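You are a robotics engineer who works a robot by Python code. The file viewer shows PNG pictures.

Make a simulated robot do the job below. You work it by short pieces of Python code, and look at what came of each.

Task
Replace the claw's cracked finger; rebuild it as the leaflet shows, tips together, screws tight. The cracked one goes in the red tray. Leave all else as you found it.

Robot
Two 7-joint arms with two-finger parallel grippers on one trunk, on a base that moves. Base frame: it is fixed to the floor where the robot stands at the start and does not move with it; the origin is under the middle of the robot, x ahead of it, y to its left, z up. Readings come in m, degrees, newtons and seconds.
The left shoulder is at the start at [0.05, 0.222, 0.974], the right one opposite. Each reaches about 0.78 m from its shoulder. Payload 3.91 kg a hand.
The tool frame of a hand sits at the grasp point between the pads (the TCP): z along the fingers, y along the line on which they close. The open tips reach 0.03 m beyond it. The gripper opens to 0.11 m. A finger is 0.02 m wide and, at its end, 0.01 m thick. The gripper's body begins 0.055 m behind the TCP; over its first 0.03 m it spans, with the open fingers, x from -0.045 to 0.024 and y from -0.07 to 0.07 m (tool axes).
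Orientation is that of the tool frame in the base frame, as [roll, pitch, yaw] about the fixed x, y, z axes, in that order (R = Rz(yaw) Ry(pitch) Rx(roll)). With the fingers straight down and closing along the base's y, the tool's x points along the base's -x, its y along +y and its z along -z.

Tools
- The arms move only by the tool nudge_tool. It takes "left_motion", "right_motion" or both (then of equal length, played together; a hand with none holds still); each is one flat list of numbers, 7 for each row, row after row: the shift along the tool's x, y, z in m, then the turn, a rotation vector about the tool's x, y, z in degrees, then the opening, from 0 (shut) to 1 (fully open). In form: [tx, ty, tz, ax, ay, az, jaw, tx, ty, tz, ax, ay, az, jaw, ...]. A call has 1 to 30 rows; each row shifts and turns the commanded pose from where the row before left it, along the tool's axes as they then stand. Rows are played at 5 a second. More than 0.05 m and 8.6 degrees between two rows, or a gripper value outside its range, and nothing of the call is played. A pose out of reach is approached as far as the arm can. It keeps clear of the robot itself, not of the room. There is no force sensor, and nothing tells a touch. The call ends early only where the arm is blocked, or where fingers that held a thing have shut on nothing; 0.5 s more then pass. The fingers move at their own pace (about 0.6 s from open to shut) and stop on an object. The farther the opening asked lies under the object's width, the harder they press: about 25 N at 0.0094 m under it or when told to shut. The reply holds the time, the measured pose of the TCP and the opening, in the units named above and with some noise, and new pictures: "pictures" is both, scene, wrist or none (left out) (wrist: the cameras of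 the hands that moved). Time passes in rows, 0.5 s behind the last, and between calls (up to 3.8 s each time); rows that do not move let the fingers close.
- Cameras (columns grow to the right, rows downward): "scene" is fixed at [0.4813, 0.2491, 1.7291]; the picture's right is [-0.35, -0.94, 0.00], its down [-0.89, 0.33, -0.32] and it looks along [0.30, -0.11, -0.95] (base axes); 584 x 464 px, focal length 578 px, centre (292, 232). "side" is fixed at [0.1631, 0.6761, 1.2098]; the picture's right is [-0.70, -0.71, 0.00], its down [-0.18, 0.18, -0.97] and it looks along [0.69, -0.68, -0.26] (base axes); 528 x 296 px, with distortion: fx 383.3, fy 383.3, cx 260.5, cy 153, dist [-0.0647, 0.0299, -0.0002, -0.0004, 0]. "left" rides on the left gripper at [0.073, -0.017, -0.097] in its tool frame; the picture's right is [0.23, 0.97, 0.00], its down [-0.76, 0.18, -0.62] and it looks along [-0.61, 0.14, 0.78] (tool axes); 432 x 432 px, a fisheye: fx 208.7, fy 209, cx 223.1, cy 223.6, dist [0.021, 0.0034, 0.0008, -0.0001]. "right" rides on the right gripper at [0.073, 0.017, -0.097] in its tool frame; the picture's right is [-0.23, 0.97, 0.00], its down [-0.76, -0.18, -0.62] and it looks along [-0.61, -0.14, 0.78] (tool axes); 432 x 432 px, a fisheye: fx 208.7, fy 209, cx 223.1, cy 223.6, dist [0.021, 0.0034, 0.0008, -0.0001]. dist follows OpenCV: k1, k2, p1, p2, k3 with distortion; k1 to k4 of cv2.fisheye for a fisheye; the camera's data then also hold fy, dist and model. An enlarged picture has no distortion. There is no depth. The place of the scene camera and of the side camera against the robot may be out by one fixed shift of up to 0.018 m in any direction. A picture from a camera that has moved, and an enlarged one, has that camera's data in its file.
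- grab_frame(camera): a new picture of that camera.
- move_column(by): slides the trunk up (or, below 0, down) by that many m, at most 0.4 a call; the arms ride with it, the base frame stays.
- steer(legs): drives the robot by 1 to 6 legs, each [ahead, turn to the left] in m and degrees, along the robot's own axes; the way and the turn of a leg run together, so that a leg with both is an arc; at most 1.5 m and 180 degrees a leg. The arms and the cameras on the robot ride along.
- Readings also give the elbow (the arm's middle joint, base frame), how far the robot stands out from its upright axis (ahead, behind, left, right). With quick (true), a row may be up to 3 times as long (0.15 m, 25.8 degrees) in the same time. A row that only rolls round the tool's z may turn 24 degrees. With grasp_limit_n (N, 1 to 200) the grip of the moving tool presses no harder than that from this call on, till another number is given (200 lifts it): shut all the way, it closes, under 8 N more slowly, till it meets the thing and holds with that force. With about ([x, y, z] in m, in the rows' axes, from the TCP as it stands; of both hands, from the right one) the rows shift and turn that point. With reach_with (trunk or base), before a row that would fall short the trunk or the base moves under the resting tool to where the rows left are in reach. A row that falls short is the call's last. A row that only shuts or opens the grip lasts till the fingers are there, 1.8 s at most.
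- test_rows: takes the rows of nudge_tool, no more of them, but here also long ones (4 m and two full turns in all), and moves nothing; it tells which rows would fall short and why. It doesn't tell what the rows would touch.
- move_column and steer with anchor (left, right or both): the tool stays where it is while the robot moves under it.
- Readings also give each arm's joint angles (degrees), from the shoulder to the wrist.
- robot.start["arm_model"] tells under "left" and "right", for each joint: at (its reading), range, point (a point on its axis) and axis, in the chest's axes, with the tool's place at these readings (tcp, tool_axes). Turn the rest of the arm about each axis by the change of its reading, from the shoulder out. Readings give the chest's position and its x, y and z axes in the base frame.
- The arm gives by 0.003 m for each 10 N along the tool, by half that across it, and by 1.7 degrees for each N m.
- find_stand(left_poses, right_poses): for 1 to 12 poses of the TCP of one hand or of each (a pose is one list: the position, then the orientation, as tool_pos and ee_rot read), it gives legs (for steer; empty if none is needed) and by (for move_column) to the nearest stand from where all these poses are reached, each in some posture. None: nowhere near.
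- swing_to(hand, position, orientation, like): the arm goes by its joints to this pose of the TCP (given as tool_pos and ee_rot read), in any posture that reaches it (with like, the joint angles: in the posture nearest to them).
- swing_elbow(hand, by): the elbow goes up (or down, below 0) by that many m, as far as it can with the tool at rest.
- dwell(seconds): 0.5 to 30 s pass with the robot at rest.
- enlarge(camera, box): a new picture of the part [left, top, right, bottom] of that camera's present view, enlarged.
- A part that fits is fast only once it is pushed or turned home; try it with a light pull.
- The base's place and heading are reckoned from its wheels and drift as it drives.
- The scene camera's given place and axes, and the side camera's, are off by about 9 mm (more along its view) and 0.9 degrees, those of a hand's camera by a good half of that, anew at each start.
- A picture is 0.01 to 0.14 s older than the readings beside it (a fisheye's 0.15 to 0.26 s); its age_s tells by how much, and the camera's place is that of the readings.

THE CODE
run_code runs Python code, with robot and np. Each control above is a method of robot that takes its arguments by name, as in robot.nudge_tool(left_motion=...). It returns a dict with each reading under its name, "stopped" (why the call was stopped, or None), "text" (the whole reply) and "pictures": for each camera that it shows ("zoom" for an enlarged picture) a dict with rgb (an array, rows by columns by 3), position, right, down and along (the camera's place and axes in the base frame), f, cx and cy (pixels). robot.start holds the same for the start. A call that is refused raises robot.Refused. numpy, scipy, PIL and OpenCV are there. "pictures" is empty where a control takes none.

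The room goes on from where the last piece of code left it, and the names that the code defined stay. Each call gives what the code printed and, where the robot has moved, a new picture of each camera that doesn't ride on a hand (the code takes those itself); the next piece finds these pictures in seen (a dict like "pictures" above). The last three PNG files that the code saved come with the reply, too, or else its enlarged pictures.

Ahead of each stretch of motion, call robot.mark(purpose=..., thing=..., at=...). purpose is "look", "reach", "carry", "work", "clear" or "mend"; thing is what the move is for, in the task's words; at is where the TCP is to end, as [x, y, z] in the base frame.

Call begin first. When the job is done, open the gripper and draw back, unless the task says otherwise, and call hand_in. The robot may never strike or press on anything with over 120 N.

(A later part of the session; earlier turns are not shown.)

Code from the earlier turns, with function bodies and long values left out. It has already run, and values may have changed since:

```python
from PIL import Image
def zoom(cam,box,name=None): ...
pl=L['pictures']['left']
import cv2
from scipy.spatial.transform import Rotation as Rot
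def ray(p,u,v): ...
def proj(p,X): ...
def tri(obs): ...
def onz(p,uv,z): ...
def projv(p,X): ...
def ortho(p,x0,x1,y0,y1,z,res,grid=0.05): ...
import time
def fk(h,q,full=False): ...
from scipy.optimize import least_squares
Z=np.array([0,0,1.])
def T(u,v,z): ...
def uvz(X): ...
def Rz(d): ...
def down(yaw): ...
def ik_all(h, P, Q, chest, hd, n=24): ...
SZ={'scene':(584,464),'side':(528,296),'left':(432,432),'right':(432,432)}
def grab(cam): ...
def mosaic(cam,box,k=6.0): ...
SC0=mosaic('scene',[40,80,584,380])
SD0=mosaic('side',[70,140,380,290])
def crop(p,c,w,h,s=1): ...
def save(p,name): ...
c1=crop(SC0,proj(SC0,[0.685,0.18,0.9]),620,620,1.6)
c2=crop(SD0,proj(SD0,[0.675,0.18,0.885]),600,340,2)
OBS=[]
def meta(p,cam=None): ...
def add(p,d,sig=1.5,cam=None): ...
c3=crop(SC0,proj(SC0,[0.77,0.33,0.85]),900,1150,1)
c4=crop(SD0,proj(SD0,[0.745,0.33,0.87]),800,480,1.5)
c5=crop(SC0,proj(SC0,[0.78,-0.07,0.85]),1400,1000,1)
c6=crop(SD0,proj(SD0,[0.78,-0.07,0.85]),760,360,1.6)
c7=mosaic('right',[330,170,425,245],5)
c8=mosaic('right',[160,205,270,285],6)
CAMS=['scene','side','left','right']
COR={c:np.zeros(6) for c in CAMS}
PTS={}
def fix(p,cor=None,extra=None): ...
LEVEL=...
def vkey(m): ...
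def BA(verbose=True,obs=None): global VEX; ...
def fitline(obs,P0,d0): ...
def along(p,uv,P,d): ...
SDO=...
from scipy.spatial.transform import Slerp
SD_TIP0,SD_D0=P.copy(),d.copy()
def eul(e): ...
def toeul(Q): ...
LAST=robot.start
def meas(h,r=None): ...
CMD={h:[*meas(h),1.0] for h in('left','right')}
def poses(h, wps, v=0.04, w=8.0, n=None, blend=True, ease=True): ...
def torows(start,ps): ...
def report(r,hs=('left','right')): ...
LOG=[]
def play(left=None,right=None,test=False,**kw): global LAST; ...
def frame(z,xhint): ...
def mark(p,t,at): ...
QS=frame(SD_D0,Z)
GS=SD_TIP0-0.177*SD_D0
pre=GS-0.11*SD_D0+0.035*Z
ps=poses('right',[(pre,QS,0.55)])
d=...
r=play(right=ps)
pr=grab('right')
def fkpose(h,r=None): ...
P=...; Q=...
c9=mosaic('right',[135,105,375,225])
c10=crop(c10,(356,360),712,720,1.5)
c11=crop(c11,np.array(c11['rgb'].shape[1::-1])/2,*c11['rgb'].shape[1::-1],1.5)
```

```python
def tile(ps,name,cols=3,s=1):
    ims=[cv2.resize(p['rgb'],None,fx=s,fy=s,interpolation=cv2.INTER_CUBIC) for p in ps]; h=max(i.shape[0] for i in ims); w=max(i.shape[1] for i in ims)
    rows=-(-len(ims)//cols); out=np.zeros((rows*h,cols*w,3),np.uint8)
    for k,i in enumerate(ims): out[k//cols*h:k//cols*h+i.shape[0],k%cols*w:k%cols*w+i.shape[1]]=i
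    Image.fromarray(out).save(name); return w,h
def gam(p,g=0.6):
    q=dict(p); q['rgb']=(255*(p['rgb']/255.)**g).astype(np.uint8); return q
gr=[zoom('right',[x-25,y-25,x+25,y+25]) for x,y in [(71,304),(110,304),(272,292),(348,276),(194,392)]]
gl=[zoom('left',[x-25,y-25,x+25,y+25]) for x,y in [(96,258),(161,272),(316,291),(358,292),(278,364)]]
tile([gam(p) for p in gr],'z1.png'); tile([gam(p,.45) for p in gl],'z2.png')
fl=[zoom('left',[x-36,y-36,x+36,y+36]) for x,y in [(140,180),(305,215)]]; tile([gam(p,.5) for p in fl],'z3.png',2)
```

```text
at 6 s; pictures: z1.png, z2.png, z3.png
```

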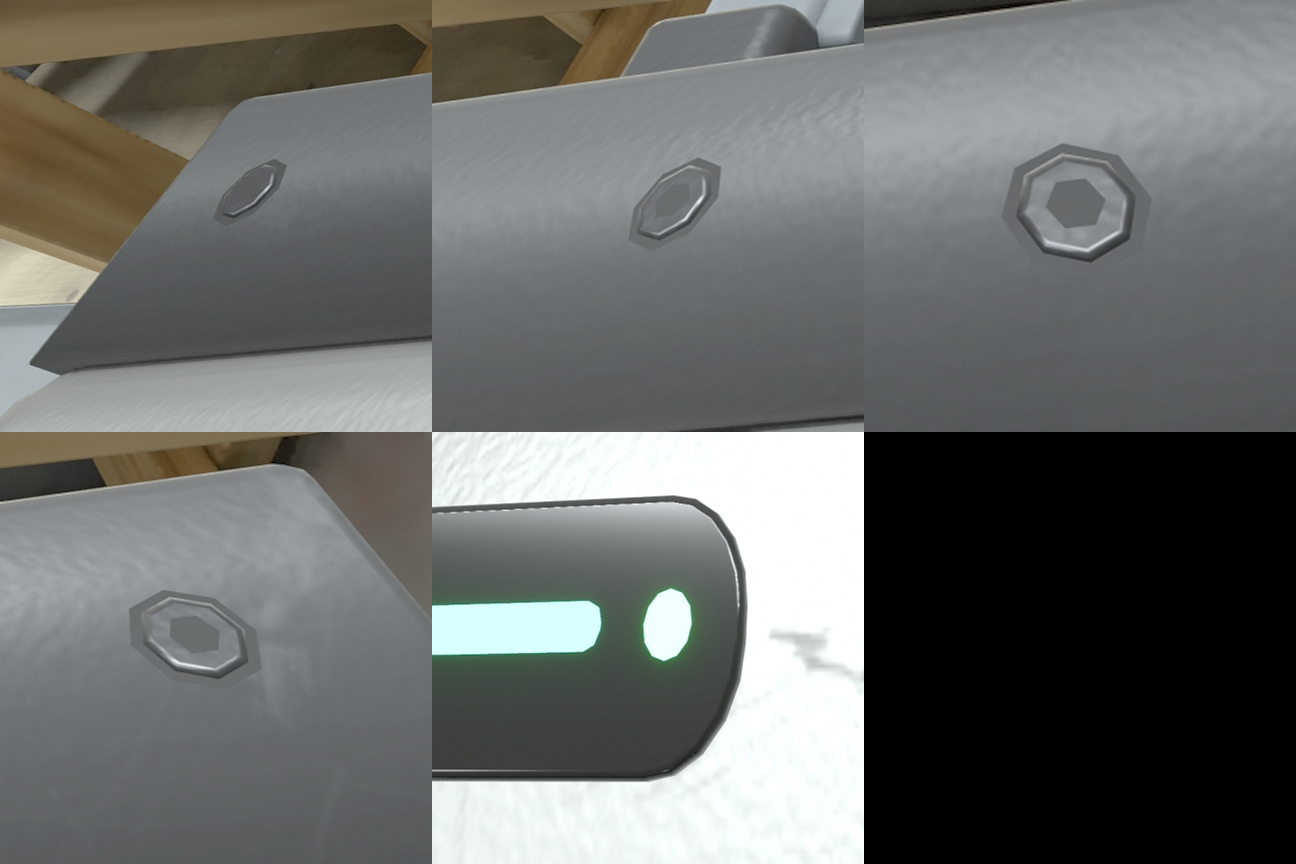

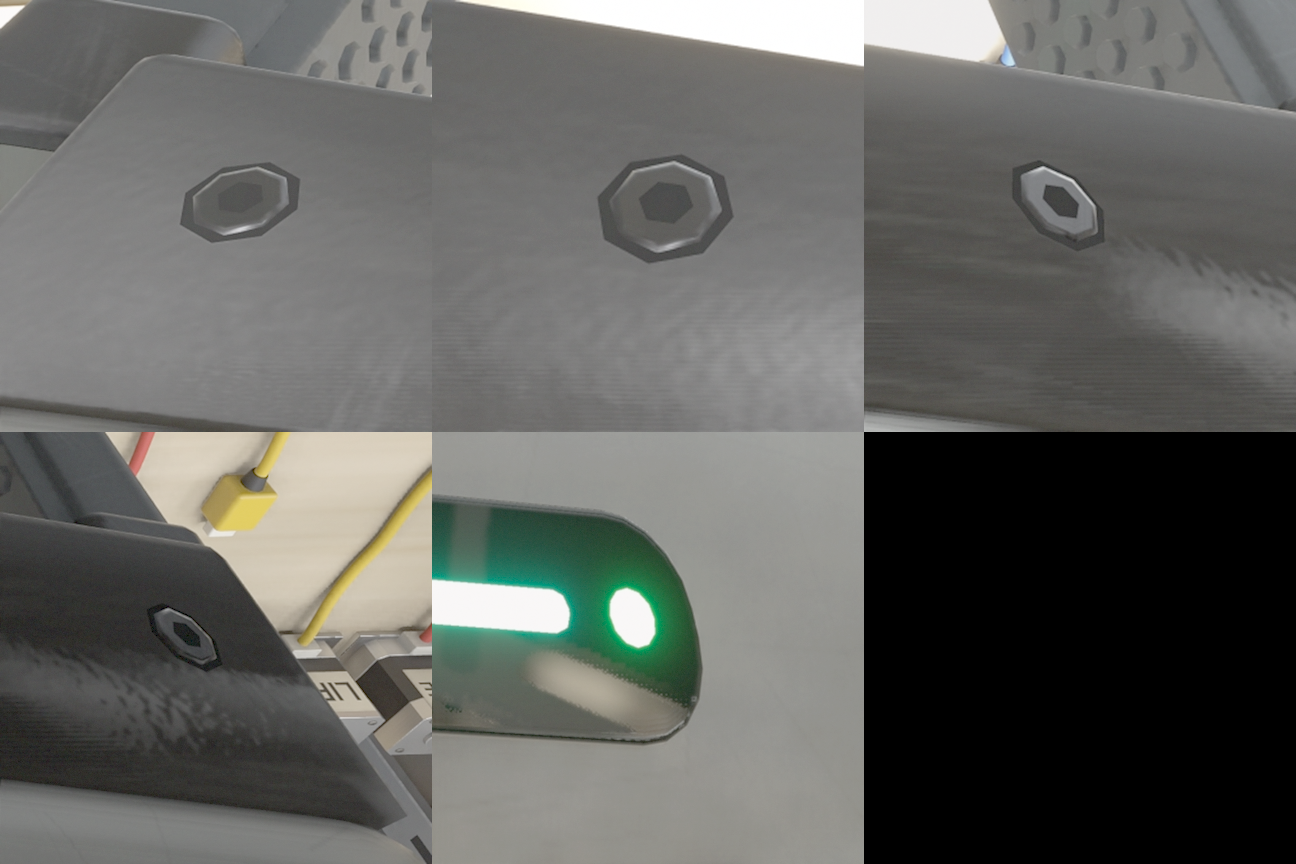

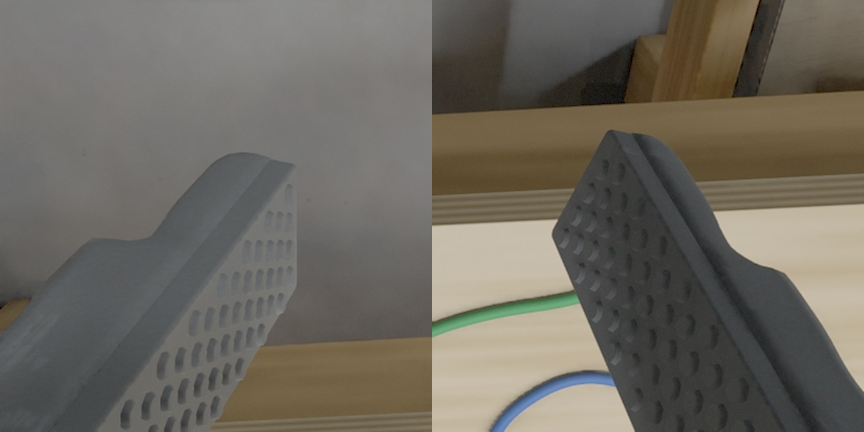

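```python
def orth(M):
    u,_,v=np.linalg.svd(M); return u@v
def camM(p): return orth(np.array([p['right'],p['down'],p['along']]).T)
al=np.array([-0.607,-0.1415,0.782]); rt=np.array([-0.227,0.974,0]); al/=np.linalg.norm(al); rt-=al*(al@rt); rt/=np.linalg.norm(rt)
MOUNT={'right':(np.array([.073,.017,-.097]),np.array([rt,np.cross(al,rt),al]).T)}
al=al*[1,-1,1]; rt=rt*[-1,1,1]; MOUNT['left']=(np.array([.073,-.017,-.097]),np.array([rt,np.cross(al,rt),al]).T)
STATES={}; EPOCH=0
def mkstate(sid,r,epoch):
    for h in('left','right'):
        P,Q=meas(h,r); P2,Q2=fkpose(h,r)
        STATES[(sid,h)]=dict(P=0.65*P+0.35*(P2-[0,0,.0005]),Q=orth(Q+Q2),w=r[h+'_gripper_width'],ep=epoch)
mkstate(0,robot.start,0); mkstate(1,LAST,0)
def SID():
    s=len(LOG)
    if (s,'left') not in STATES: mkstate(s,LAST,EPOCH)
    return s
def zoom(cam,box,name=None):
    p=robot.enlarge(camera=cam,box=[float(b) for b in box])['pictures']['zoom']; p['cam']=cam; p['sid']=SID()
    if name: save(p,name)
    return p
def grab(cam):
    p=robot.grab_frame(camera=cam)['pictures'][cam]; p['cam']=cam; p['sid']=SID(); return p
for o in OBS: o[0].setdefault('sid',0)
for p in [c3,c4,c5,c6,c7,c8,c1,c2,SC0,SD0]: p['sid']=0
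for p in [c9,c10,c11]+gr+gl+fl: p['sid']=1
for p in gr: p['cam']='right'
for p in gl+fl: p['cam']='left'
add(c9,dict(mat1=(711,316),mat2=(730,369),pbolt=(1121,393),pb1=(1063,398),pb2=(1097,432),pcs=(1140,258),pcs2=(1360,400),sdhole=(463,570),knot=(221,620),bh1=(172,428),bh2=(261,408),bk2=(117,455),bk3=(304,409),bk4=(313,382),bk1=(141,422)),1.5)
add(c11,dict(A=(479,592),B=(757,522),h1=(541,604),h2=(642,580),ar5=(683,436),lbolt=(783,472),spare=(278,851),gb_o=(551,712),bh1=(1071,566)),2)
# tool points: 'hand:name'; g* shared by both grippers
add(c9,{'right:f++':(682,565),'right:f+-':(239,657),'right:f--':(290,766)},3)
add(c10,{'right:f++':(348,92),'right:f-+':(313,125),'right:f+-':(88,326)},2.5)
add(c10,{'right:g1':(491,801),'right:g2':(581,715),'right:g3':(796,509),'right:g4':(883,426),'right:g5':(840,697)},1.2)
for i,(p,uv) in enumerate(zip(gr,[(250,191),(674-432,202),(1076-864,203),(194,634-432),(667-432,624-432)])): add(p,{'right:g%d'%(i+1):uv},1.5)
for i,(p,uv) in enumerate(zip(gl,[(240,199),(665-432,203),(1060-864,201),(186,634-432),(632-432,617-432)])): add(p,{'left:g%d'%(i+1):uv},1.5)
add(fl[0],{'left:f+-':(295,165),'left:f--':(297,287)},3); add(fl[1],{'left:f++':(611-432,129),'left:f-+':(552-432,235)},3)
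GP=np.array([0.024,0.06,0.033,-0.065, 0.025,0.008,-0.1, 0.0095,0.001,0.03])
def gpoint(n,w,g):
    if n[0]=='f': return np.array([g[7]*(1 if n[1]=='+' else -1),(w/2+g[8])*(1 if n[2]=='+' else -1),g[9]])
    i=int(n[1]); return g[4:7] if i==5 else np.array([g[0],[-g[1],-g[2],g[2],g[1]][i-1],g[3]])
def isg(n): return ':' in n and (n.split(':')[1] in('g1','g2','g3','g4','g5','f++','f+-','f-+','f--'))
HEX={}; EPO=np.zeros(6)   # EPO: takes epoch-0 readings to the present frame
def hpose(sid,h,e=None,epo=None):
    s=STATES[(sid,h)]; e=HEX.get((sid,h),np.zeros(6)) if e is None else e
    P=s['P']+e[:3]; Q=cv2.Rodrigues(np.array(e[3:]))[0]@s['Q']
    if s['ep']!=EPOCH:
        epo=EPO if epo is None else epo; Re=cv2.Rodrigues(np.array(epo[3:]))[0]; c=np.array([.3,0,0.9]); P=Re@(P-c)+c+epo[:3]; Q=Re@Q
    return P,Q
NOM={c:(np.array(robot.start['pictures'][c]['position']),camM(robot.start['pictures'][c])) for c in('scene','side')}
def fix(p,c=None,hp=None):
    cam=p['cam']; c=COR[cam] if c is None else c
    if cam in MOUNT:
        P,Q=hp or hpose(p['sid'],cam); pos=P+Q@MOUNT[cam][0]; M=Q@MOUNT[cam][1]
    else: pos,M=NOM[cam]
    q=dict(p); q['position']=pos+M@c[:3]; q['right'],q['down'],q['along']=(M@cv2.Rodrigues(np.array(c[3:]))[0]).T
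    return q
def totool(p,h):
    P,Q=hpose(p['sid'],h); q=dict(p); q['position']=Q.T@(p['position']-P)
    for k in('right','down','along'): q[k]=Q.T@p[k]
    return q
EXTRA=[]
def BA(verbose=False,thr=2.2):
    global GP,EPO
    names={}
    for m,n,uv,s in OBS:
        if isg(n): continue
        q=fix(m)
        if ':' in n: q=totool(q,n.split(':')[0])
        names.setdefault(n,{})[tuple(np.round(q['position'],2))]=(q,uv)
    ns=[n for n in names if len(names[n])>1]; ix={n:i for i,n in enumerate(ns)}
    X0=np.array([PTS[n] if n in PTS else tri(list(names[n].values()))[0] for n in ns])
    ob=[o for o in OBS if o[1] in ix or isg(o[1])]
    vs=sorted({(o[0]['sid'],o[0]['cam']) for o in ob if o[0]['cam'] in MOUNT}|{(o[0]['sid'],o[1].split(':')[0]) for o in ob if ':' in o[1]}); nv=len(vs)
    groups={}
    for o in ob: groups.setdefault(id(o[0]),[]).append(o)
    G=[(g[0][0],[o[1] for o in g],np.array([o[2] for o in g]),np.array([o[3] for o in g])[:,None]) for g in groups.values()]
    o0=40; o1=o0+6*nv
    def f(x):
        C=x[:24].reshape(4,6); g=x[24:34]; epo=x[34:40]; E=x[o0:o1].reshape(-1,6); X=x[o1:].reshape(-1,3); r=[]
        HP={v:hpose(*v,E[i],epo) for i,v in enumerate(vs)}
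        for m,nn,uv,s in G:
            W=[]
            for n in nn:
                if ':' in n:
                    h,k=n.split(':'); P,Q=HP[(m['sid'],h)]; W.append(P+Q@(X[ix[n]] if n in ix else gpoint(k,STATES[(m['sid'],h)]['w'],g)))
                else: W.append(X[ix[n]])
            r.append(((projv(fix(m,C[CAMS.index(m['cam'])],HP.get((m['sid'],m['cam']))),W)-uv)/s).ravel())
        for i in range(4): r.append(C[i]/(np.r_[[.007,.007,.011],[.009]*3] if i<2 else np.r_[[.003]*3,[.005]*3]))
        r.append((g-[0.024,0.06,0.033,-0.065,0.025,0.008,-0.1,0.0095,0.001,0.03])/[.001,.02,.02,.02,.002,.02,.02,.0007,.001,.0003])
        r.append(epo/[.01,.01,.001,.002,.002,.02])
        r.append((E/np.r_[[.0006]*3,[.001]*3]).ravel())
        for l in LEVEL:
            z=np.array([X[ix[n],2] for n in l if n in ix])
            if len(z)>1: r.append((z-z.mean())/0.0002)
        for e in EXTRA: r.append(np.atleast_1d(e(lambda n:X[ix[n]])))
        return np.concatenate(r)
    x0=np.r_[np.concatenate([COR[c] for c in CAMS]),GP,EPO,np.concatenate([HEX.get(v,np.zeros(6)) for v in vs]),X0.ravel()]
    s=least_squares(f,x0,loss='soft_l1',f_scale=2,x_scale=0.001,max_nfev=25,ftol=1e-5)
    for i,c in enumerate(CAMS): COR[c]=s.x[6*i:6*i+6].copy()
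    GP=s.x[24:34].copy(); EPO=s.x[34:40].copy(); X=s.x[o1:].reshape(-1,3); sd_=np.sqrt(np.diag(np.linalg.inv(s.jac.T@s.jac)))
    for n in ns: PTS[n]=X[ix[n]].copy()
    for i,v in enumerate(vs): HEX[v]=s.x[o0+6*i:o0+6*i+6].copy()
    print('cost',round(s.cost,1),len(s.fun),'GP',GP,'EPO',EPO)
    for i,c in enumerate(CAMS): print(c,(COR[c][:3]*1000).round(1),np.degrees(COR[c][3:]).round(2),'sd',(sd_[6*i:6*i+3]*1000).round(1),np.degrees(sd_[6*i+3:6*i+6]).round(2))
    for v in vs[-8:]: print(v,(HEX[v]*1000).round(1))
    k=0
    for m,nn,uv,sg in G:
        for j,n in enumerate(nn):
            e=s.fun[k:k+2];k+=2
            if np.abs(e).max()>thr: print('res',m['cam'],m['sid'],n,(e*sg[j]).round(1))
    for n in (ns if verbose is True else (verbose or [])):
        if n in ix: print(n,PTS[n] if ':' in n else uvz(PTS[n]),(sd_[o1+3*ix[n]:][:3]*1000).round(1))
t0=time.time();BA(['A','B','h1','h2','knot','sdhole','sdtip','bh1','bh2','spare','ob_o']);print(time.time()-t0)
SDO+= [(c9,(501,440)),(c9,(504,380)),(c9,(491,640))]
P,d,res=fitline(SDO,PTS['sdtip'],SD_D0); print(P,d,res,np.degrees(np.arctan2(d[1],d[0])),np.degrees(np.arcsin(d[2])),along(c5,(953,911),P,d))
print(uvz(P-0.177*d),uvz(GS)); zt=PTS['knot'][2]; print([uvz(onz(fix(c5),uv,zt)) for uv in [(960,998),(1398,645)]],[uvz(onz(fix(c9),uv,zt)) for uv in [(280,815),(708,751),(1432,640)]])
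```

```text
cost 537.3 394 GP [ 0.0223  0.0487  0.0268 -0.0655  0.0229  0.0068 -0.091   0.0101  0.002   0.0293] EPO [-0.  0.  0. -0.  0. -0.]
scene [  6.   -5.7 -10.8] [0.06 0.36 0.35] sd [3.8 3.1 4.6] [0.17 0.17 0.09]
side [ 1.  -5.9  2.5] [ 0.22 -0.04 -0.07] sd [3.  2.  5.2] [0.1  0.12 0.11]
left [-2.4  2.5 -6.3] [-0.01 -0.03 -0.02] sd [0.3 0.5 1. ] [0.18 0.13 0.1 ]
right [ 7.6 -1.6  0.6] [-0.33 -0.19 -0.32] sd [0.3 0.5 1. ] [0.11 0.07 0.07]
(0, 'right') [-0.7 -4.6 -1.4 -1.6  0.5 -1.4]
(1, 'left') [-0. -0. -0. -0. -0. -0.]
(1, 'right') [-0.9 -5.  -2.1 -0.5  0.7 -0.3]
res scene 0 pcs [ 1.3 -3.3]
res scene 0 pb1 [ 0.7 -3.6]
res scene 0 bh2 [0.6 4.4]
res scene 0 pcs2 [-5.2  7.8]
res scene 0 bk4 [0.3 5.4]
res right 0 ob_o [-0.5 -3.3]
res right 0 mp [3.3 0.7]
res right 1 pbolt [2.3 3.7]
res right 1 pb1 [-0.1  3.3]
res right 1 pb2 [1.4 3.5]
res right 1 pcs2 [-23.   -9.9]
res right 1 bh1 [-13.9 -12.5]
res right 1 bh2 [-15.7 -13.3]
res right 1 bk2 [-16.3 -13.9]
res right 1 bk3 [-19.4 -10.2]
res right 1 bk4 [-14.7 -11.7]
res right 1 bk1 [-15.2 -11.2]
res right 1 h1 [4.8 3.4]
res right 1 h2 [4.6 2.8]
res right 1 ar5 [3.7 4.8]
res right 1 lbolt [5.  3.4]
res right 1 spare [ 7.6 -2.7]
res right 1 gb_o [5.2 1.1]
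res right 1 bh1 [-17.1 -14.5]
res scene 1 right:f++ [-2.7 -9.5]
res scene 1 right:f+- [-9.3 -1.9]
res scene 1 right:g1 [-15.9   8.6]
res scene 1 right:g2 [-10.9   3.8]
res scene 1 right:g3 [ 1.7 -7.9]
res scene 1 right:g4 [  6.  -12.3]
res scene 1 right:g5 [1.3 3.8]
res left 1 left:g3 [ 2.  -3.4]
res left 1 left:g4 [-1.9 -4.3]
A [ 0.7237 -0.0007  0.9145] [1.3 3.2 1.3]
B [ 0.7237 -0.0924  0.9146] [1.4 3.1 1.3]
h1 [ 0.7097 -0.0301  0.9107] [1.3 3.2 1.3]
h2 [ 0.7097 -0.0628  0.9107] [1.3 3.1 1.3]
knot [ 0.6604 -0.1903  0.8507] [1.2 3.1 1.5]
sdhole [ 0.6035 -0.2744  0.8819] [1.1 3.1 1.4]
sdtip [ 0.7927 -0.2697  0.8556] [2.1 3.1 1.7]
bh1 [ 0.7818 -0.1417  0.8738] [2.  3.1 2.3]
bh2 [ 0.7816 -0.1768  0.874 ] [2.1 3.1 2.3]
spare [0.7031 0.1084 0.8621] [1.2 3.5 1.5]
ob_o [ 0.6516 -0.024   0.9015] [1.  3.1 1.4]
4.097416639328003
[ 0.8369 -0.0252  0.8561] [ 0.9414  0.3324 -0.0572] [-0.1269  0.2379  0.5417  0.4462 -0.0962  0.0238 -0.1334  0.1015 -0.1986 -0.5004 -0.1331 -0.0991 -0.1023 -0.0929] 19.45009604288305 -3.2778392897274826 (np.float64(-0.2050309503218914), np.float64(0.0002657902241841586))
[ 0.6162 -0.2768  0.8663] [ 0.616  -0.2783  0.8653]
[array([ 0.5704, -0.2697,  0.8507]), array([ 0.5698, -0.4346,  0.8507])] [array([ 0.5698, -0.2279,  0.8507]), array([ 0.5694, -0.3195,  0.8507]), array([ 0.5695, -0.4469,  0.8507])]
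at 6 s; pictures: none, as the robot has not moved
```

```python
for n in ['bh1','bh2','bk2','pcs2','pcs','knot','mat2']:
    print(n,tri([(fix(m),uv) for m,k,uv,s in OBS if k==n]),PTS[n])
for n in ['g1','g2','g3','g4','g5','f++','f+-']:
    print(n,tri([(totool(fix(m),'right'),uv) for m,k,uv,s in OBS if k=='right:'+n]))
BA()
```

```text
bh1 (array([0.7922, 0.0927, 0.8674]), [0.04, 0.17, 0.2]) [0.789  0.0937 0.8738]
bh2 (array([0.8028, 0.0584, 0.8673]), [0.05, 0.05]) [0.7991 0.0601 0.874 ]
bk2 (array([0.7728, 0.1055, 0.8671]), [0.03, 0.03]) [0.7697 0.1067 0.8739]
pcs2 (array([ 0.7296, -0.2545,  0.8711]), [0.26, 0.26]) [ 0.7269 -0.2496  0.8749]
pcs (array([ 0.8293, -0.224 ,  0.871 ]), [0.13, 0.47, 0.52]) [ 0.8297 -0.2244  0.8717]
knot (array([0.6869, 0.0119, 0.851 ]), [0.33, 0.2, 0.24]) [0.6871 0.0117 0.8507]
mat2 (array([ 0.8291, -0.1093,  0.8531]), [0.18, 0.35, 0.27]) [ 0.8296 -0.1097  0.8526]
g1 (array([ 0.0237, -0.0465, -0.0663]), [0.24, 0.24])
g2 (array([ 0.0234, -0.0255, -0.0662]), [0.09, 0.09])
g3 (array([ 0.0222,  0.0263, -0.0659]), [0.68, 0.68])
g4 (array([ 0.023 ,  0.0472, -0.0661]), [1.06, 1.06])
g5 (array([ 0.0232,  0.0069, -0.0907]), [0.28, 0.28])
f++ (array([0.0106, 0.0315, 0.0279]), [0.67, 0.67])
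f+- (array([ 0.0105, -0.0309,  0.0282]), [0.37, 0.37])
cost 40.4 394 GP [ 0.0235  0.0457  0.0251 -0.0637  0.0248  0.0064 -0.0876  0.0096  0.0009  0.0299] EPO [ 0. -0. -0. -0. -0. -0.]
scene [  5.3 -12.3  -8.4] [-0.32  0.1   0.42] sd [2.5 2.3 3.7] [0.14 0.14 0.07]
side [-3.6 -7.7  3.9] [ 0.12 -0.03 -0.01] sd [2.  1.5 4. ] [0.09 0.1  0.1 ]
left [-1.1  1.7 -1.7] [ 0.03 -0.5  -0.15] sd [0.2 0.4 0.7] [0.16 0.11 0.07]
right [ 6.3 -2.2  4.9] [-0.45  0.02 -0.17] sd [0.1 0.3 0.7] [0.08 0.05 0.05]
(0, 'right') [-0.1  0.   0.1 -0.3 -0.2  0.4]
(1, 'left') [-0.  0.  0. -0. -0.  0.]
(1, 'right') [-0.   0.  -0.2  0.1  0.  -0.2]
at 6 s; pictures: none, as the robot has not moved
```

```python
BA(['A','B','h1','h2','knot','sdhole','sdtip','bh1','bh2','spare','ob_o'])
P,d,res=fitline(SDO,PTS['sdtip'],SD_D0); print(P,d,res,np.degrees(np.arctan2(d[1],d[0])),np.degrees(np.arcsin(d[2])),along(c5,(953,911),P,d))
print(uvz(P-0.177*d),uvz(GS)); zt=PTS['knot'][2]; print([uvz(onz(fix(c5),uv,zt)) for uv in [(960,998),(1398,645)]],[uvz(onz(fix(c9),uv,zt)) for uv in [(280,815),(708,751),(1432,640)]])
```

```text
cost 40.4 394 GP [ 0.0235  0.0457  0.0251 -0.0637  0.0248  0.0064 -0.0876  0.0096  0.0009  0.0299] EPO [ 0. -0. -0. -0. -0. -0.]
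scene [  5.3 -12.3  -8.4] [-0.32  0.1   0.42] sd [2.5 2.3 3.7] [0.14 0.14 0.07]
side [-3.6 -7.7  3.9] [ 0.12 -0.03 -0.01] sd [2.  1.5 4. ] [0.09 0.1  0.1 ]
left [-1.1  1.7 -1.7] [ 0.03 -0.5  -0.15] sd [0.2 0.4 0.7] [0.16 0.11 0.07]
right [ 6.3 -2.2  4.9] [-0.45  0.02 -0.17] sd [0.1 0.3 0.7] [0.08 0.05 0.05]
(0, 'right') [-0.1  0.   0.1 -0.3 -0.2  0.4]
(1, 'left') [-0.  0.  0. -0. -0.  0.]
(1, 'right') [-0.   0.  -0.2  0.1  0.  -0.2]
A [0.7275 0.0019 0.9149] [1.  1.4 0.7]
B [ 0.7273 -0.0894  0.915 ] [1.  1.1 0.7]
h1 [ 0.7134 -0.0272  0.9113] [0.9 1.3 0.7]
h2 [ 0.7133 -0.0598  0.9113] [1.  1.2 0.7]
knot [ 0.6637 -0.186   0.8519] [0.9 0.7 0.8]
sdhole [ 0.6068 -0.2696  0.8826] [0.8 0.5 0.7]
sdtip [ 0.7951 -0.2643  0.8574] [1.6 0.8 1.1]
bh1 [ 0.7878 -0.14    0.8673] [1.3 1.  0.8]
bh2 [ 0.7878 -0.1757  0.8673] [1.4 0.9 0.8]
spare [0.7068 0.111  0.8633] [0.9 1.9 0.8]
ob_o [ 0.6553 -0.021   0.9026] [0.8 1.3 0.7]
[ 0.8378 -0.0202  0.857 ] [ 0.9418  0.3308 -0.0601] [-0.3407  0.0517  0.514   0.4671  0.043   0.1777 -0.0132  0.0289 -0.3266 -0.4268 -0.0591 -0.0332  0.074  -0.2444] 19.35206239487772 -3.447104314176556 (np.float64(-0.20367916267942793), np.float64(9.282535178847976e-05))
[ 0.6185 -0.272   0.8676] [ 0.616  -0.2783  0.8653]
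[array([ 0.5742, -0.2651,  0.8519]), array([ 0.5736, -0.4285,  0.8519])] [array([ 0.5736, -0.2233,  0.8519]), array([ 0.5728, -0.3137,  0.8519]), array([ 0.5726, -0.4395,  0.8519])]
at 6 s; pictures: none, as the robot has not moved
```

```python
import inspect
SD_TIP0,SD_D0=P.copy(),d.copy()
QS=frame(SD_D0,Z); GS=SD_TIP0-0.177*SD_D0
mark('reach','screwdriver',GS)
r=play(right=poses('right',[(GS-0.06*SD_D0+0.002*Z,QS,0.48),(GS,QS,0.44)],v=0.015))
pr=grab('right'); Image.fromarray(pr['rgb']).resize((864,864),Image.LANCZOS).save('r.png')
def look(cam,X,w=None,h=None,k=6.0,s=1):
    p0=dict(robot.start['pictures'][cam]) if cam in NOM else dict(pl)
    p0['cam']=cam;p0['sid']=SID(); c=proj(fix(p0),X); W,H=SZ[cam]
    if w is None: p=zoom(cam,[c[0]-W/k/2,c[1]-H/k/2,c[0]+W/k/2,c[1]+H/k/2])
    else: p=mosaic(cam,[max(0,c[0]-w/2),max(0,c[1]-h/2),min(W,c[0]+w/2),min(H,c[1]+h/2)],k)
    if s!=1: hh,ww=p['rgb'].shape[:2]; p=crop(p,(ww/2,hh/2),ww,hh,s)
    return p
def draw(p,pts=(),lines=(),col=(255,0,0),r=3):
    q=dict(p); im=p['rgb'].copy(); f=fix(p); I=lambda X:tuple(int(round(a*16)) for a in proj(f,X))
    for X in pts: cv2.circle(im,I(X),r*16,col,1,cv2.LINE_AA,4)
    for l in lines:
        for a,b in zip(l,l[1:]): cv2.line(im,I(a),I(b),col,1,cv2.LINE_AA,4)
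    q['rgb']=im; return q
Pm,Qm=hpose(SID(),'right'); ax=[[Pm-0.027*Qm[:,2],Pm+0.177*Qm[:,2]]]
a1=look('scene',Pm+0.06*Qm[:,2],160,140); a2=look('right',Pm+0.02*Qm[:,2],110,190,k=4)
save(draw(a1,ax[0],ax),'z1.png'); save(draw(a2,ax[0],ax),'z2.png')
print((fkpose('right')[0]-meas('right')[0])*1000)
```

```text
t 7.9 stopped None chest [0.0002, 0.0004, 0.9748]
right uvz [ 0.6191 -0.2731  0.8681] err mm [ 0.6 -1.1  0.5] deg [0.16 0.06 0.24] w 0.0502 q [35.7, -10.8, -2.9, 84.7, -162.8, 37.4, -21.6] elb [ 0.18 -0.23  0.75]
[-0.2463  0.9538  0.4664]
at 8 s; pictures: scene, side, r.png, z1.png, z2.png
```

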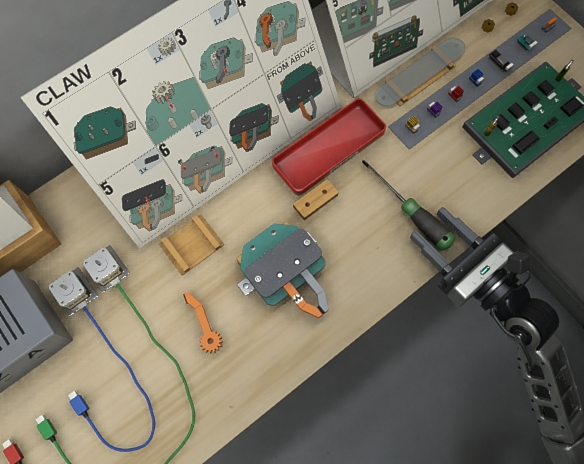

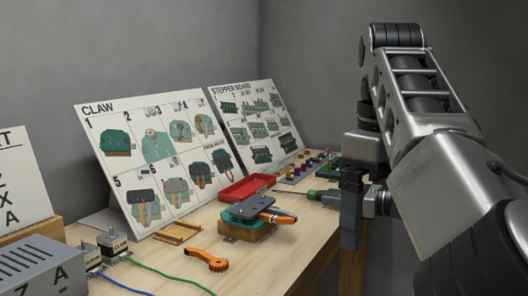

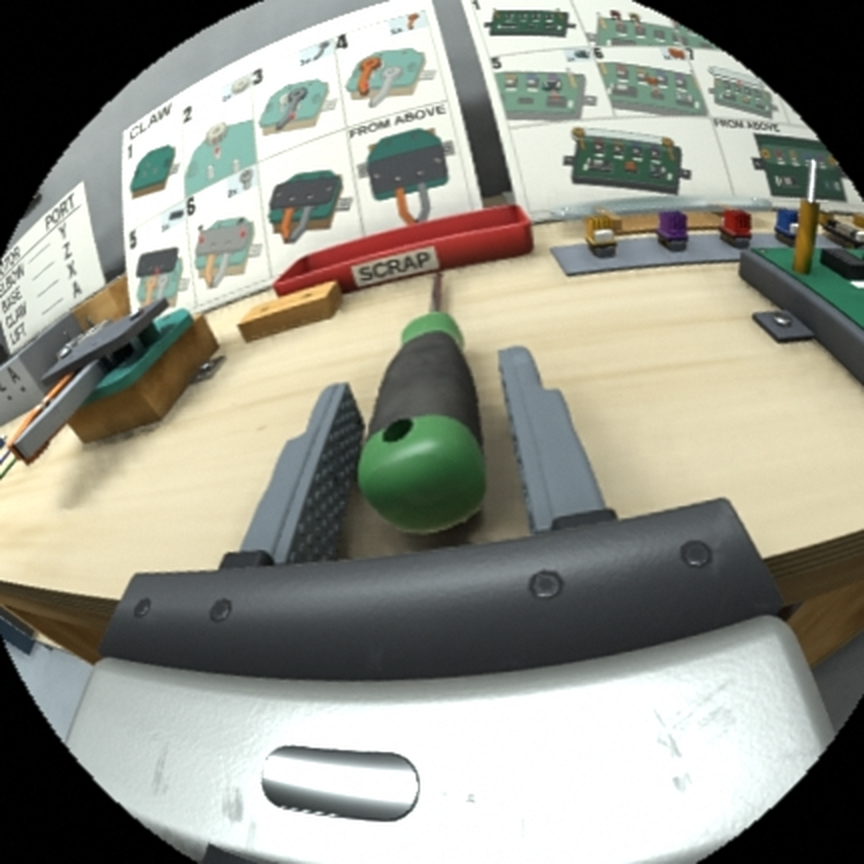

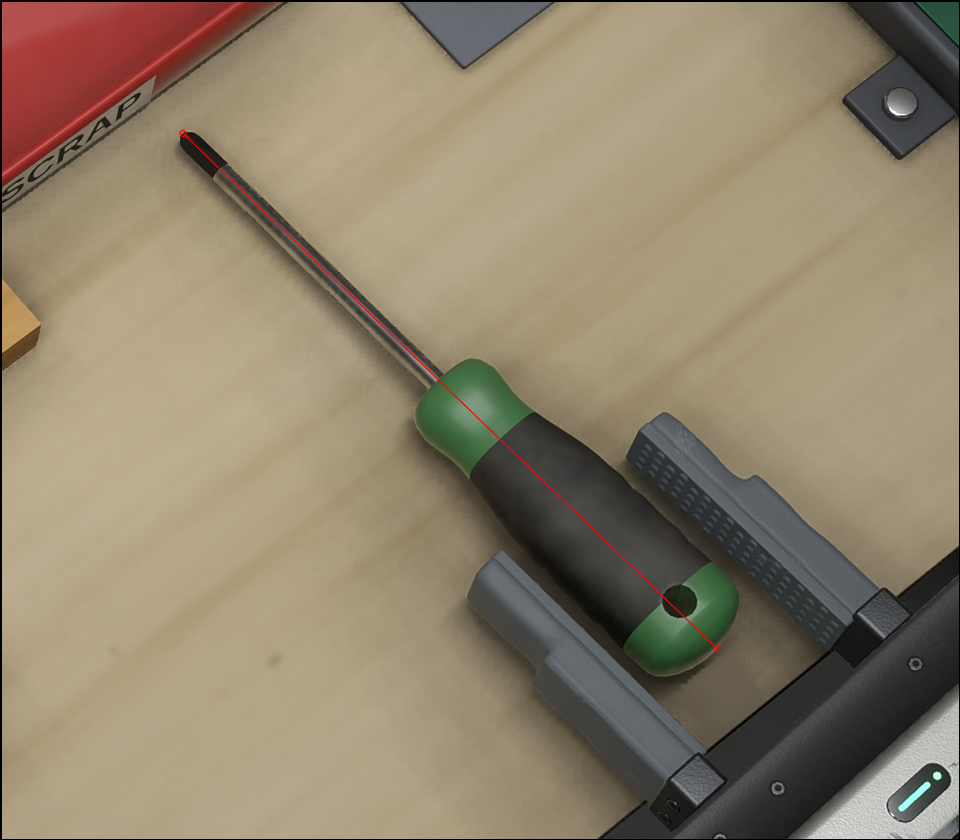

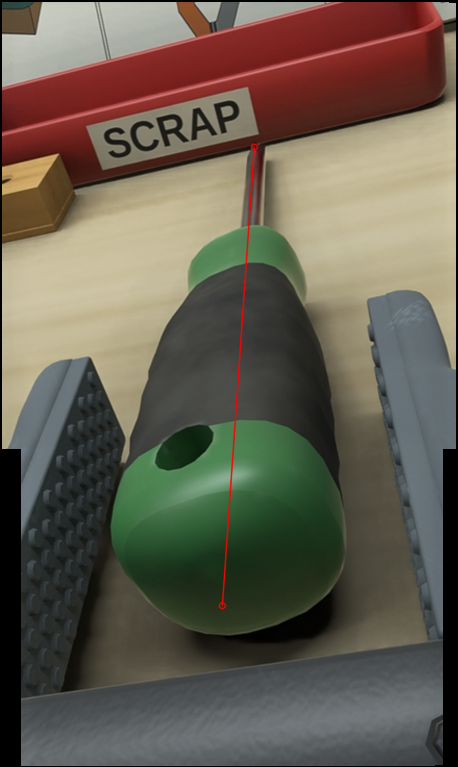

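```python
add(a1,{'right:g2':(778,788),'right:g3':(915.5,663),'right:g5':(937,776)},1.0)
add(a2,{'sdhole':(185,447)},2)
mark('reach','screwdriver',GS)
r=play(right=[[GS,QS,0.0]])
a1=look('scene',Pm+0.06*Qm[:,2],160,140); Pm,Qm=hpose(SID(),'right'); ax=[[Pm-0.027*Qm[:,2],Pm+0.177*Qm[:,2]]]
save(draw(a1,ax[0],ax),'z1.png')
KEY=[('A','right',T(.7275,.002,1.10),down(16)),('B','right',T(.727,-.089,1.10),down(16)),('sd','right',GS,QS),
  ('plate','left',T(.727,-.044,.935),down(17-90)),('rack','left',T(.853,.045,.89),down(17-90)),('fing','left',T(.675,-.027,.92),down(17)),('tray','left',T(.86,-.19,.89),down(-73)),('block','left',T(.788,-.176,.90),down(17)),('spare','left',T(.74,.10,.885),down(180))]
for L_,th in [(.35,8),(.35,12),(.36,15)]:
    t=np.radians(th); ch=np.array([L_*np.sin(t)/t,L_*(1-np.cos(t))/t,1.18]); print(L_,th,uvz(ch))
    for n,h,P,Q in KEY:
        d,o=ik_all(h,P,Q,ch,th); o=[x for x in o if x[1][5]>0]; print('  ',n,round(d,3),[x[0] for x in o],[x[1].round(0) for x in o if x[0]==90])
```

```text
t 8.9 stopped None chest [0.0002, 0.0004, 0.9748]
right uvz [ 0.619  -0.2729  0.8676] err mm [ 0.4 -0.9 -0. ] deg [0.16 0.06 0.14] w 0.033 q [35.7, -10.9, -2.9, 84.7, -162.8, 37.3, -21.5] elb [ 0.18 -0.23  0.75]
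0.35 8 [ 0.3407 -0.0789  1.18  ]
   A 0.496 [75, 90, 105, 120, 135, 150] [array([ 101.,  -12.,  -80.,   73.,  -82.,  100., -102.])]
   B 0.444 [75, 90, 105, 120, 135, 150, 165, 180] [array([ 100.,    5.,  -81.,   89.,  -80.,  100., -102.])]
   sd 0.311 [-30, -15, 0, 15, 30, 45, 60, 75, 90, 105] [array([  48.,   44., -131.,  124.,  114.,   98.,  116.])]
   plate 0.354 [60, 75, 90, 105, 120, 135, 150] [array([ 84.,  34., -94., 114., -98.,  85., 179.])]
   rack 0.448 [45, 60, 75, 90, 105, 120, 135] [array([ 78.,  41., -91.,  88., -99.,  81., 147.])]
   fing 0.305 [60, 75, 90, 105, 120, 135] [array([  82.,   38.,  -97.,  125., -102.,   84.,  -83.])]
   tray 0.551 [30, 45, 60, 75, 90, 105, 120, 135, 150] [array([ 80.,  -3., -95.,  48., -94.,  80., 151.])]
   block 0.485 [30, 45, 60, 75, 90, 105, 120, 135, 150] [array([  81.,    7.,  -96.,   76.,  -97.,   82., -100.])]
   spare 0.334 [60, 75, 90, 105, 120] [array([  70.,   61.,  -88.,  119., -106.,   81.,   51.])]
0.35 12 [ 0.3429 -0.0669  1.18  ]
   A 0.474 [75, 90, 105, 120, 135, 150, 165] [array([100.,  -5., -81.,  80., -81., 100., -98.])]
   B 0.423 [75, 90, 105, 120, 135, 150, 165] [array([101.,  13., -81.,  96., -79., 100., -99.])]
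   sd 0.306 [-30, -15, 0, 15, 30, 45, 60, 75, 90, 105] [array([  37.,   53., -121.,  125.,  108.,   94.,  116.])]
   plate 0.374 [60, 75, 90, 105, 120, 135, 150] [array([ 84.,  27., -94., 109., -97.,  85., 177.])]
   rack 0.464 [30, 45, 60, 75, 90, 105, 120, 135] [array([ 79.,  33., -92.,  83., -98.,  81., 147.])]
   fing 0.324 [60, 75, 90, 105, 120, 135, 150] [array([  83.,   30.,  -97.,  121., -101.,   84.,  -84.])]
   tray 0.571 [30, 45, 60, 75, 90, 105, 120, 135] [array([ 80., -15., -96.,  35., -93.,  80., 145.])]
   block 0.506 [15, 30, 45, 60, 75, 90, 105, 120, 135, 150] [array([  81.,   -2.,  -96.,   69.,  -96.,   82., -104.])]
   spare 0.348 [45, 60, 75, 90, 105, 120] [array([  74.,   53.,  -92.,  115., -105.,   81.,   52.])]
0.36 15 [ 0.354  -0.0595  1.18  ]
   A 0.451 [75, 90, 105, 120, 135, 150, 165, 180] [array([100.,   1., -80.,  87., -80., 100., -93.])]
   B 0.399 [75, 90, 105, 120, 135, 150, 165] [array([101.,  18., -81., 102., -77., 100., -95.])]
   sd 0.303 [-30, -15, 0, 15, 30, 45, 60, 75, 90, 105] [array([  21.,   59., -107.,  126.,  101.,   90.,  115.])]
   plate 0.38 [60, 75, 90, 105, 120, 135, 150] [array([ 85.,  22., -95., 107., -97.,  85., 178.])]
   rack 0.467 [30, 45, 60, 75, 90, 105, 120, 135] [array([ 79.,  28., -93.,  82., -98.,  81., 147.])]
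   fing 0.331 [60, 75, 90, 105, 120, 135, 150] [array([  83.,   25.,  -97.,  119., -101.,   84.,  -83.])]
   tray 0.578 [60, 75, 90, 105] [array([ 80., -22., -96.,  28., -92.,  80., 143.])]
   block 0.513 [30, 45, 60, 75, 90, 105, 120, 135, 150] [array([  81.,   -7.,  -96.,   66.,  -96.,   82., -104.])]
   spare 0.35 [45, 60, 75, 90, 105, 120, 135] [array([  76.,   48.,  -94.,  115., -105.,   81.,   53.])]
at 9 s; pictures: scene, side, z1.png
```

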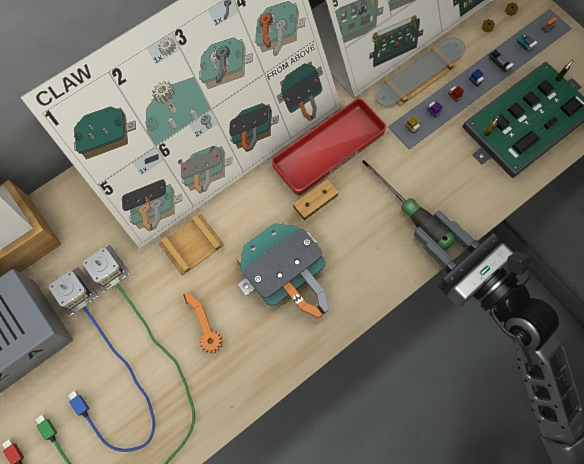

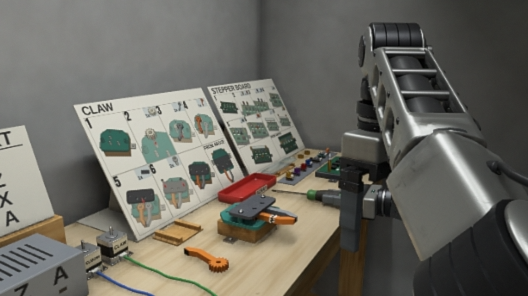

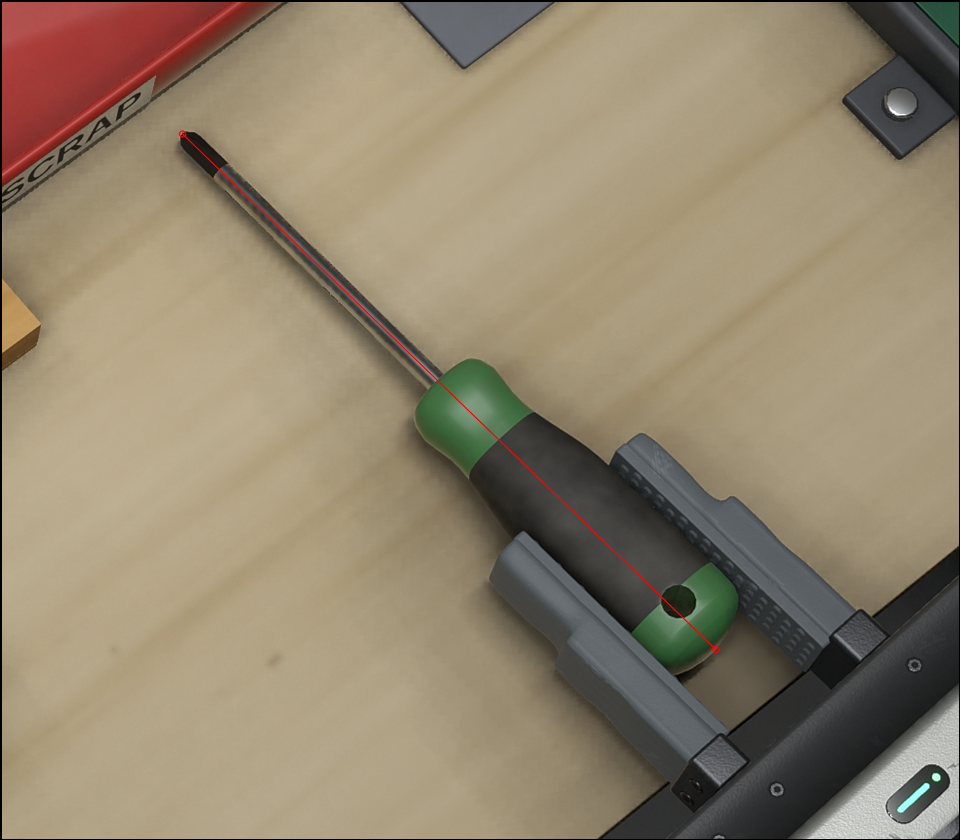

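```python
def resync(r,hs=('left','right')):
    for h in hs:
        s=STATES[(SID(),h)]; CMD[h]=[s['P'].copy(),s['Q'].copy(),CMD[h][2]]
mark('carry','screwdriver',GS+0.21*Z)
r=robot.move_column(by=0.21); LAST=r; LOG.append(r)
for h in CMD: CMD[h][0]=CMD[h][0]+0.21*Z
report(r); print(r['text'])
Pm,Qm=hpose(SID(),'right'); ax=[[Pm-0.027*Qm[:,2],Pm+0.177*Qm[:,2]]]
a1=look('scene',Pm+0.06*Qm[:,2],200,180); a2=look('side',Pm+0.07*Qm[:,2],150,50)
save(draw(a1,ax[0],ax),'z1.png'); save(draw(a2,ax[0],ax),'z2.png')
```

```text
t 12.1 stopped None chest [0.0005, 0.0001, 1.1838]
left uvz [0.4393 0.1487 1.2384] err mm [-2.1  0.5  0.6] deg [ 0.  -0.  -0.1] w 0.1099 q [127.7, 55.1, -91.5, 98.6, -62.5, 115.1, -130.5] elb [0.32 0.38 1.29]
right uvz [ 0.6185 -0.2722  1.0768] err mm [-0.1 -0.2 -0.8] deg [-0.15 -0.06  0.15] w 0.033 q [35.6, -11.0, -2.7, 84.6, -162.7, 37.1, -22.2] elb [ 0.18 -0.23  0.96]
time_s: 12.1
left_tool_pos: [0.3764, 0.2709, 1.2384]
left_ee_rot: [180.0, 0.0, 180.0]
left_gripper_width: 0.1099
left_joint angles: [127.7, 55.1, -91.5, 98.6, -62.5, 115.1, -130.5]
left_elbow: [0.1992, 0.4569, 1.2949]
right_tool_pos: [0.6711, -0.0789, 1.0768]
right_ee_rot: [177.5, -86.6, 22.0]
right_gripper_width: 0.033
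right_joint angles: [35.6, -11.0, -2.7, 84.6, -162.7, 37.1, -22.2]
right_elbow: [0.2349, -0.1642, 0.9596]
trunk travel left (down, up): [-0.426, 0.057]
robot x, y, heading: [-0.001, 0.0017, 0.1]
stands out: [0.709, 0.293, 0.518, 0.293]
chest position: [0.0005, 0.0001, 1.1838]
chest axes: [[1.0, 0.0, -0.0001], [0.0, 1.0, 0.0], [0.0001, 0.0, 1.0]]
at 12 s; pictures: scene, side, z1.png, z2.png
```

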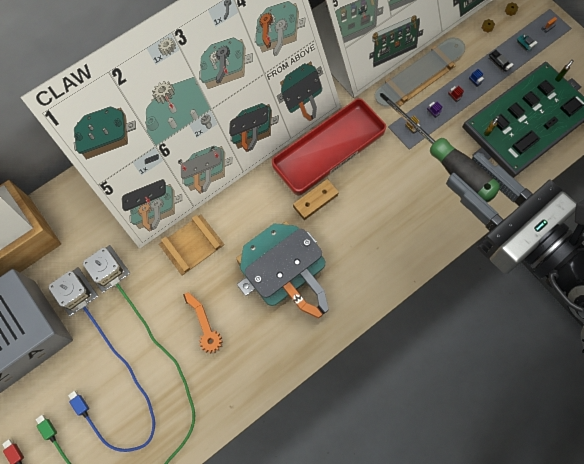

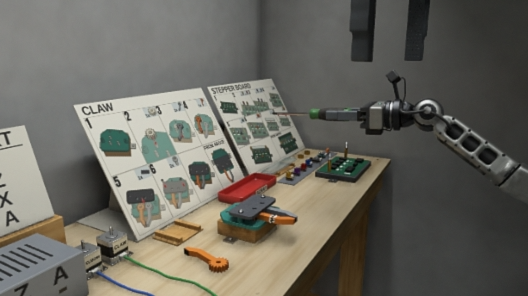

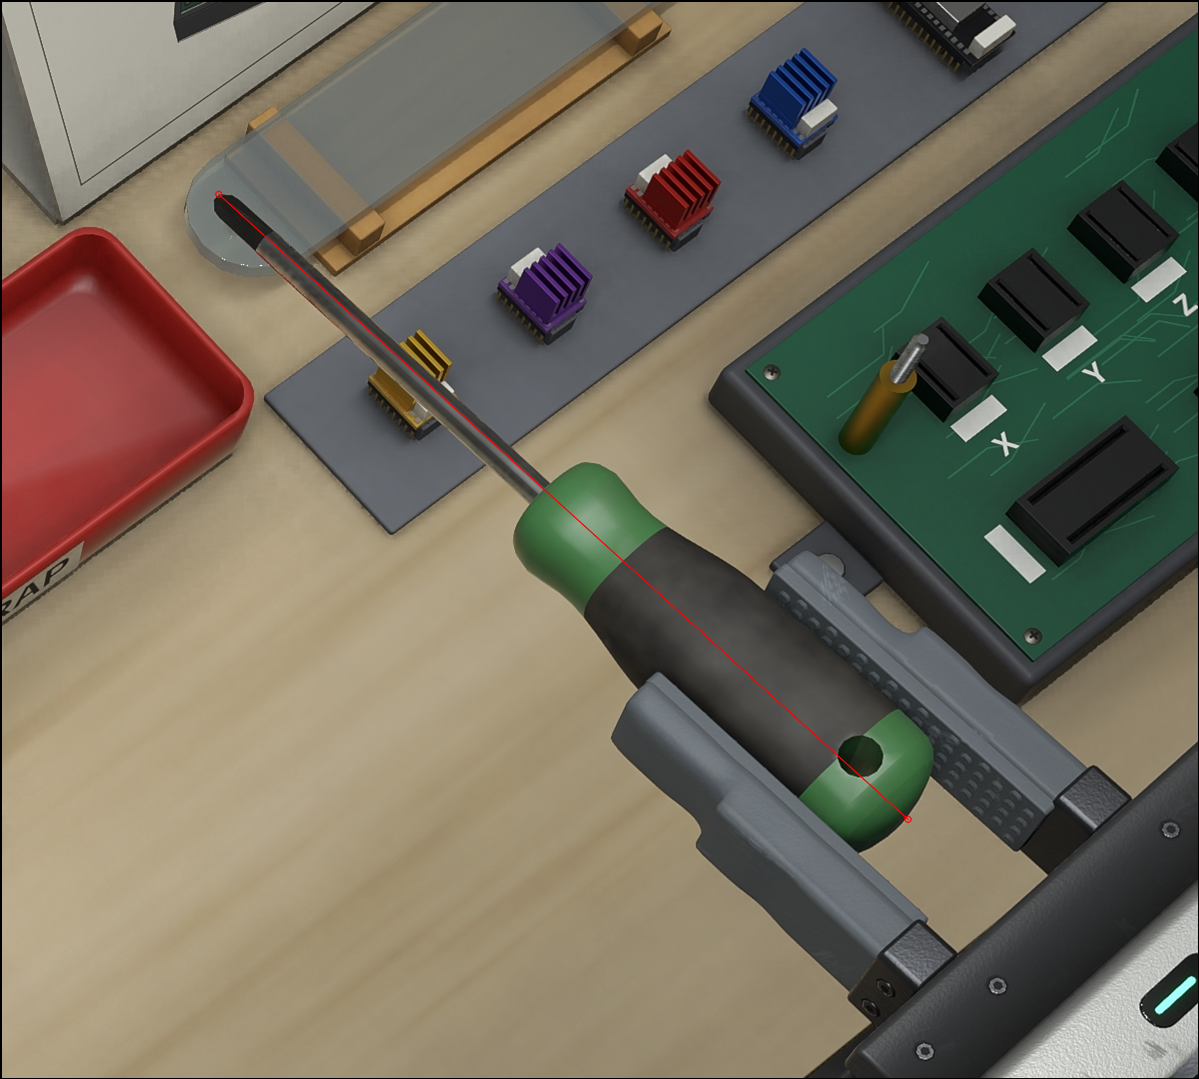

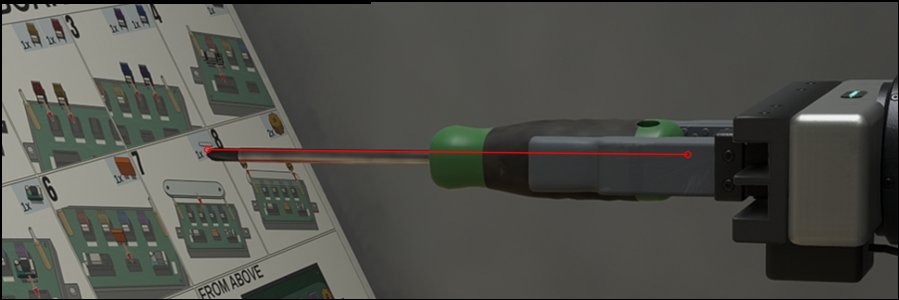

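```python
add(a1,{'right:g1':(924,1051),'right:g2':(997,985),'right:g3':(1170,829)},1.0); add(a1,{'right:f+-':(657,673),'right:tip0':(217,198),'right:join0':(266,240)},2)
add(a2,{'right:tip0':(207,155),'right:join0':(239,156)},1.5)
LD,HD=0.34,9.0
t=np.radians(HD); B1=np.array([LD*np.sin(t)/t,LD*(1-np.cos(t))/t,0])
def before(P,Q): return Rz(-HD)@(P-B1),Rz(-HD)@Q
PR,QR=before(T(0.715,-0.03,1.135),down(125)); PL,QL=before(T(0.70,0.29,1.13),down(107))
print(PR,PL)
mid=CMD['right'][0]*0.5+PR*0.5+0.02*Z
psr=poses('right',[(PR,QR,0)],w=7); psl=poses('left',[(PL,QL,0.7)],n=len(psr))
play(left=psl,right=psr,test=True)
for p in psr[::2]: print(uvz(p[0]+0.177*p[1][:,2]),p[0]-0.19*p[1][:,2])
t1=crop(a1,(245,220),130,130,5); t2=crop(a2,(225,155),65,65,10); t3=crop(c5,(440,410),100,100,6.5); t4=crop(c2,(780,28),130,130,5); tile([gam(t,.45) for t in(t1,t2,t3,t4)],'z1.png',2)
```

```text
[0.3736 0.097  1.135 ] [0.3139 0.4118 1.13  ]
18 rows: right hand would fall short: row 1, 2, 3, 4, 5, 6, 7, 8, 9, 10, 11, 12, 13, 14, 15, 16, 17, 18 (row 1: joint 5 at its end (1 is at the shoulder); short by 0.006 m and 2.0 degrees; another posture of the arm reaches the last pose; with reach_with the robot looks for a place from which the rows are in reach)
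[ 0.7891 -0.2633  1.0631] [ 0.4837 -0.1325  1.0961]
[ 0.7588 -0.254   1.0445] [ 0.4501 -0.0924  1.1291]
[ 0.7184 -0.2392  1.0229] [ 0.4209 -0.0504  1.1668]
[ 0.6718 -0.2187  1.0019] [ 0.4    -0.0124  1.2039]
[ 0.62   -0.1919  0.9832] [0.3863 0.0208 1.2385]
[ 0.5644 -0.1585  0.9682] [0.3787 0.0485 1.269 ]
[ 0.5066 -0.1187  0.9583] [0.3753 0.0702 1.2942]
[ 0.4482 -0.0729  0.9545] [0.3744 0.0861 1.3128]
[ 0.3968 -0.0274  0.9567] [0.3738 0.0955 1.3235]
at 12 s; pictures: scene, side, z1.png
```

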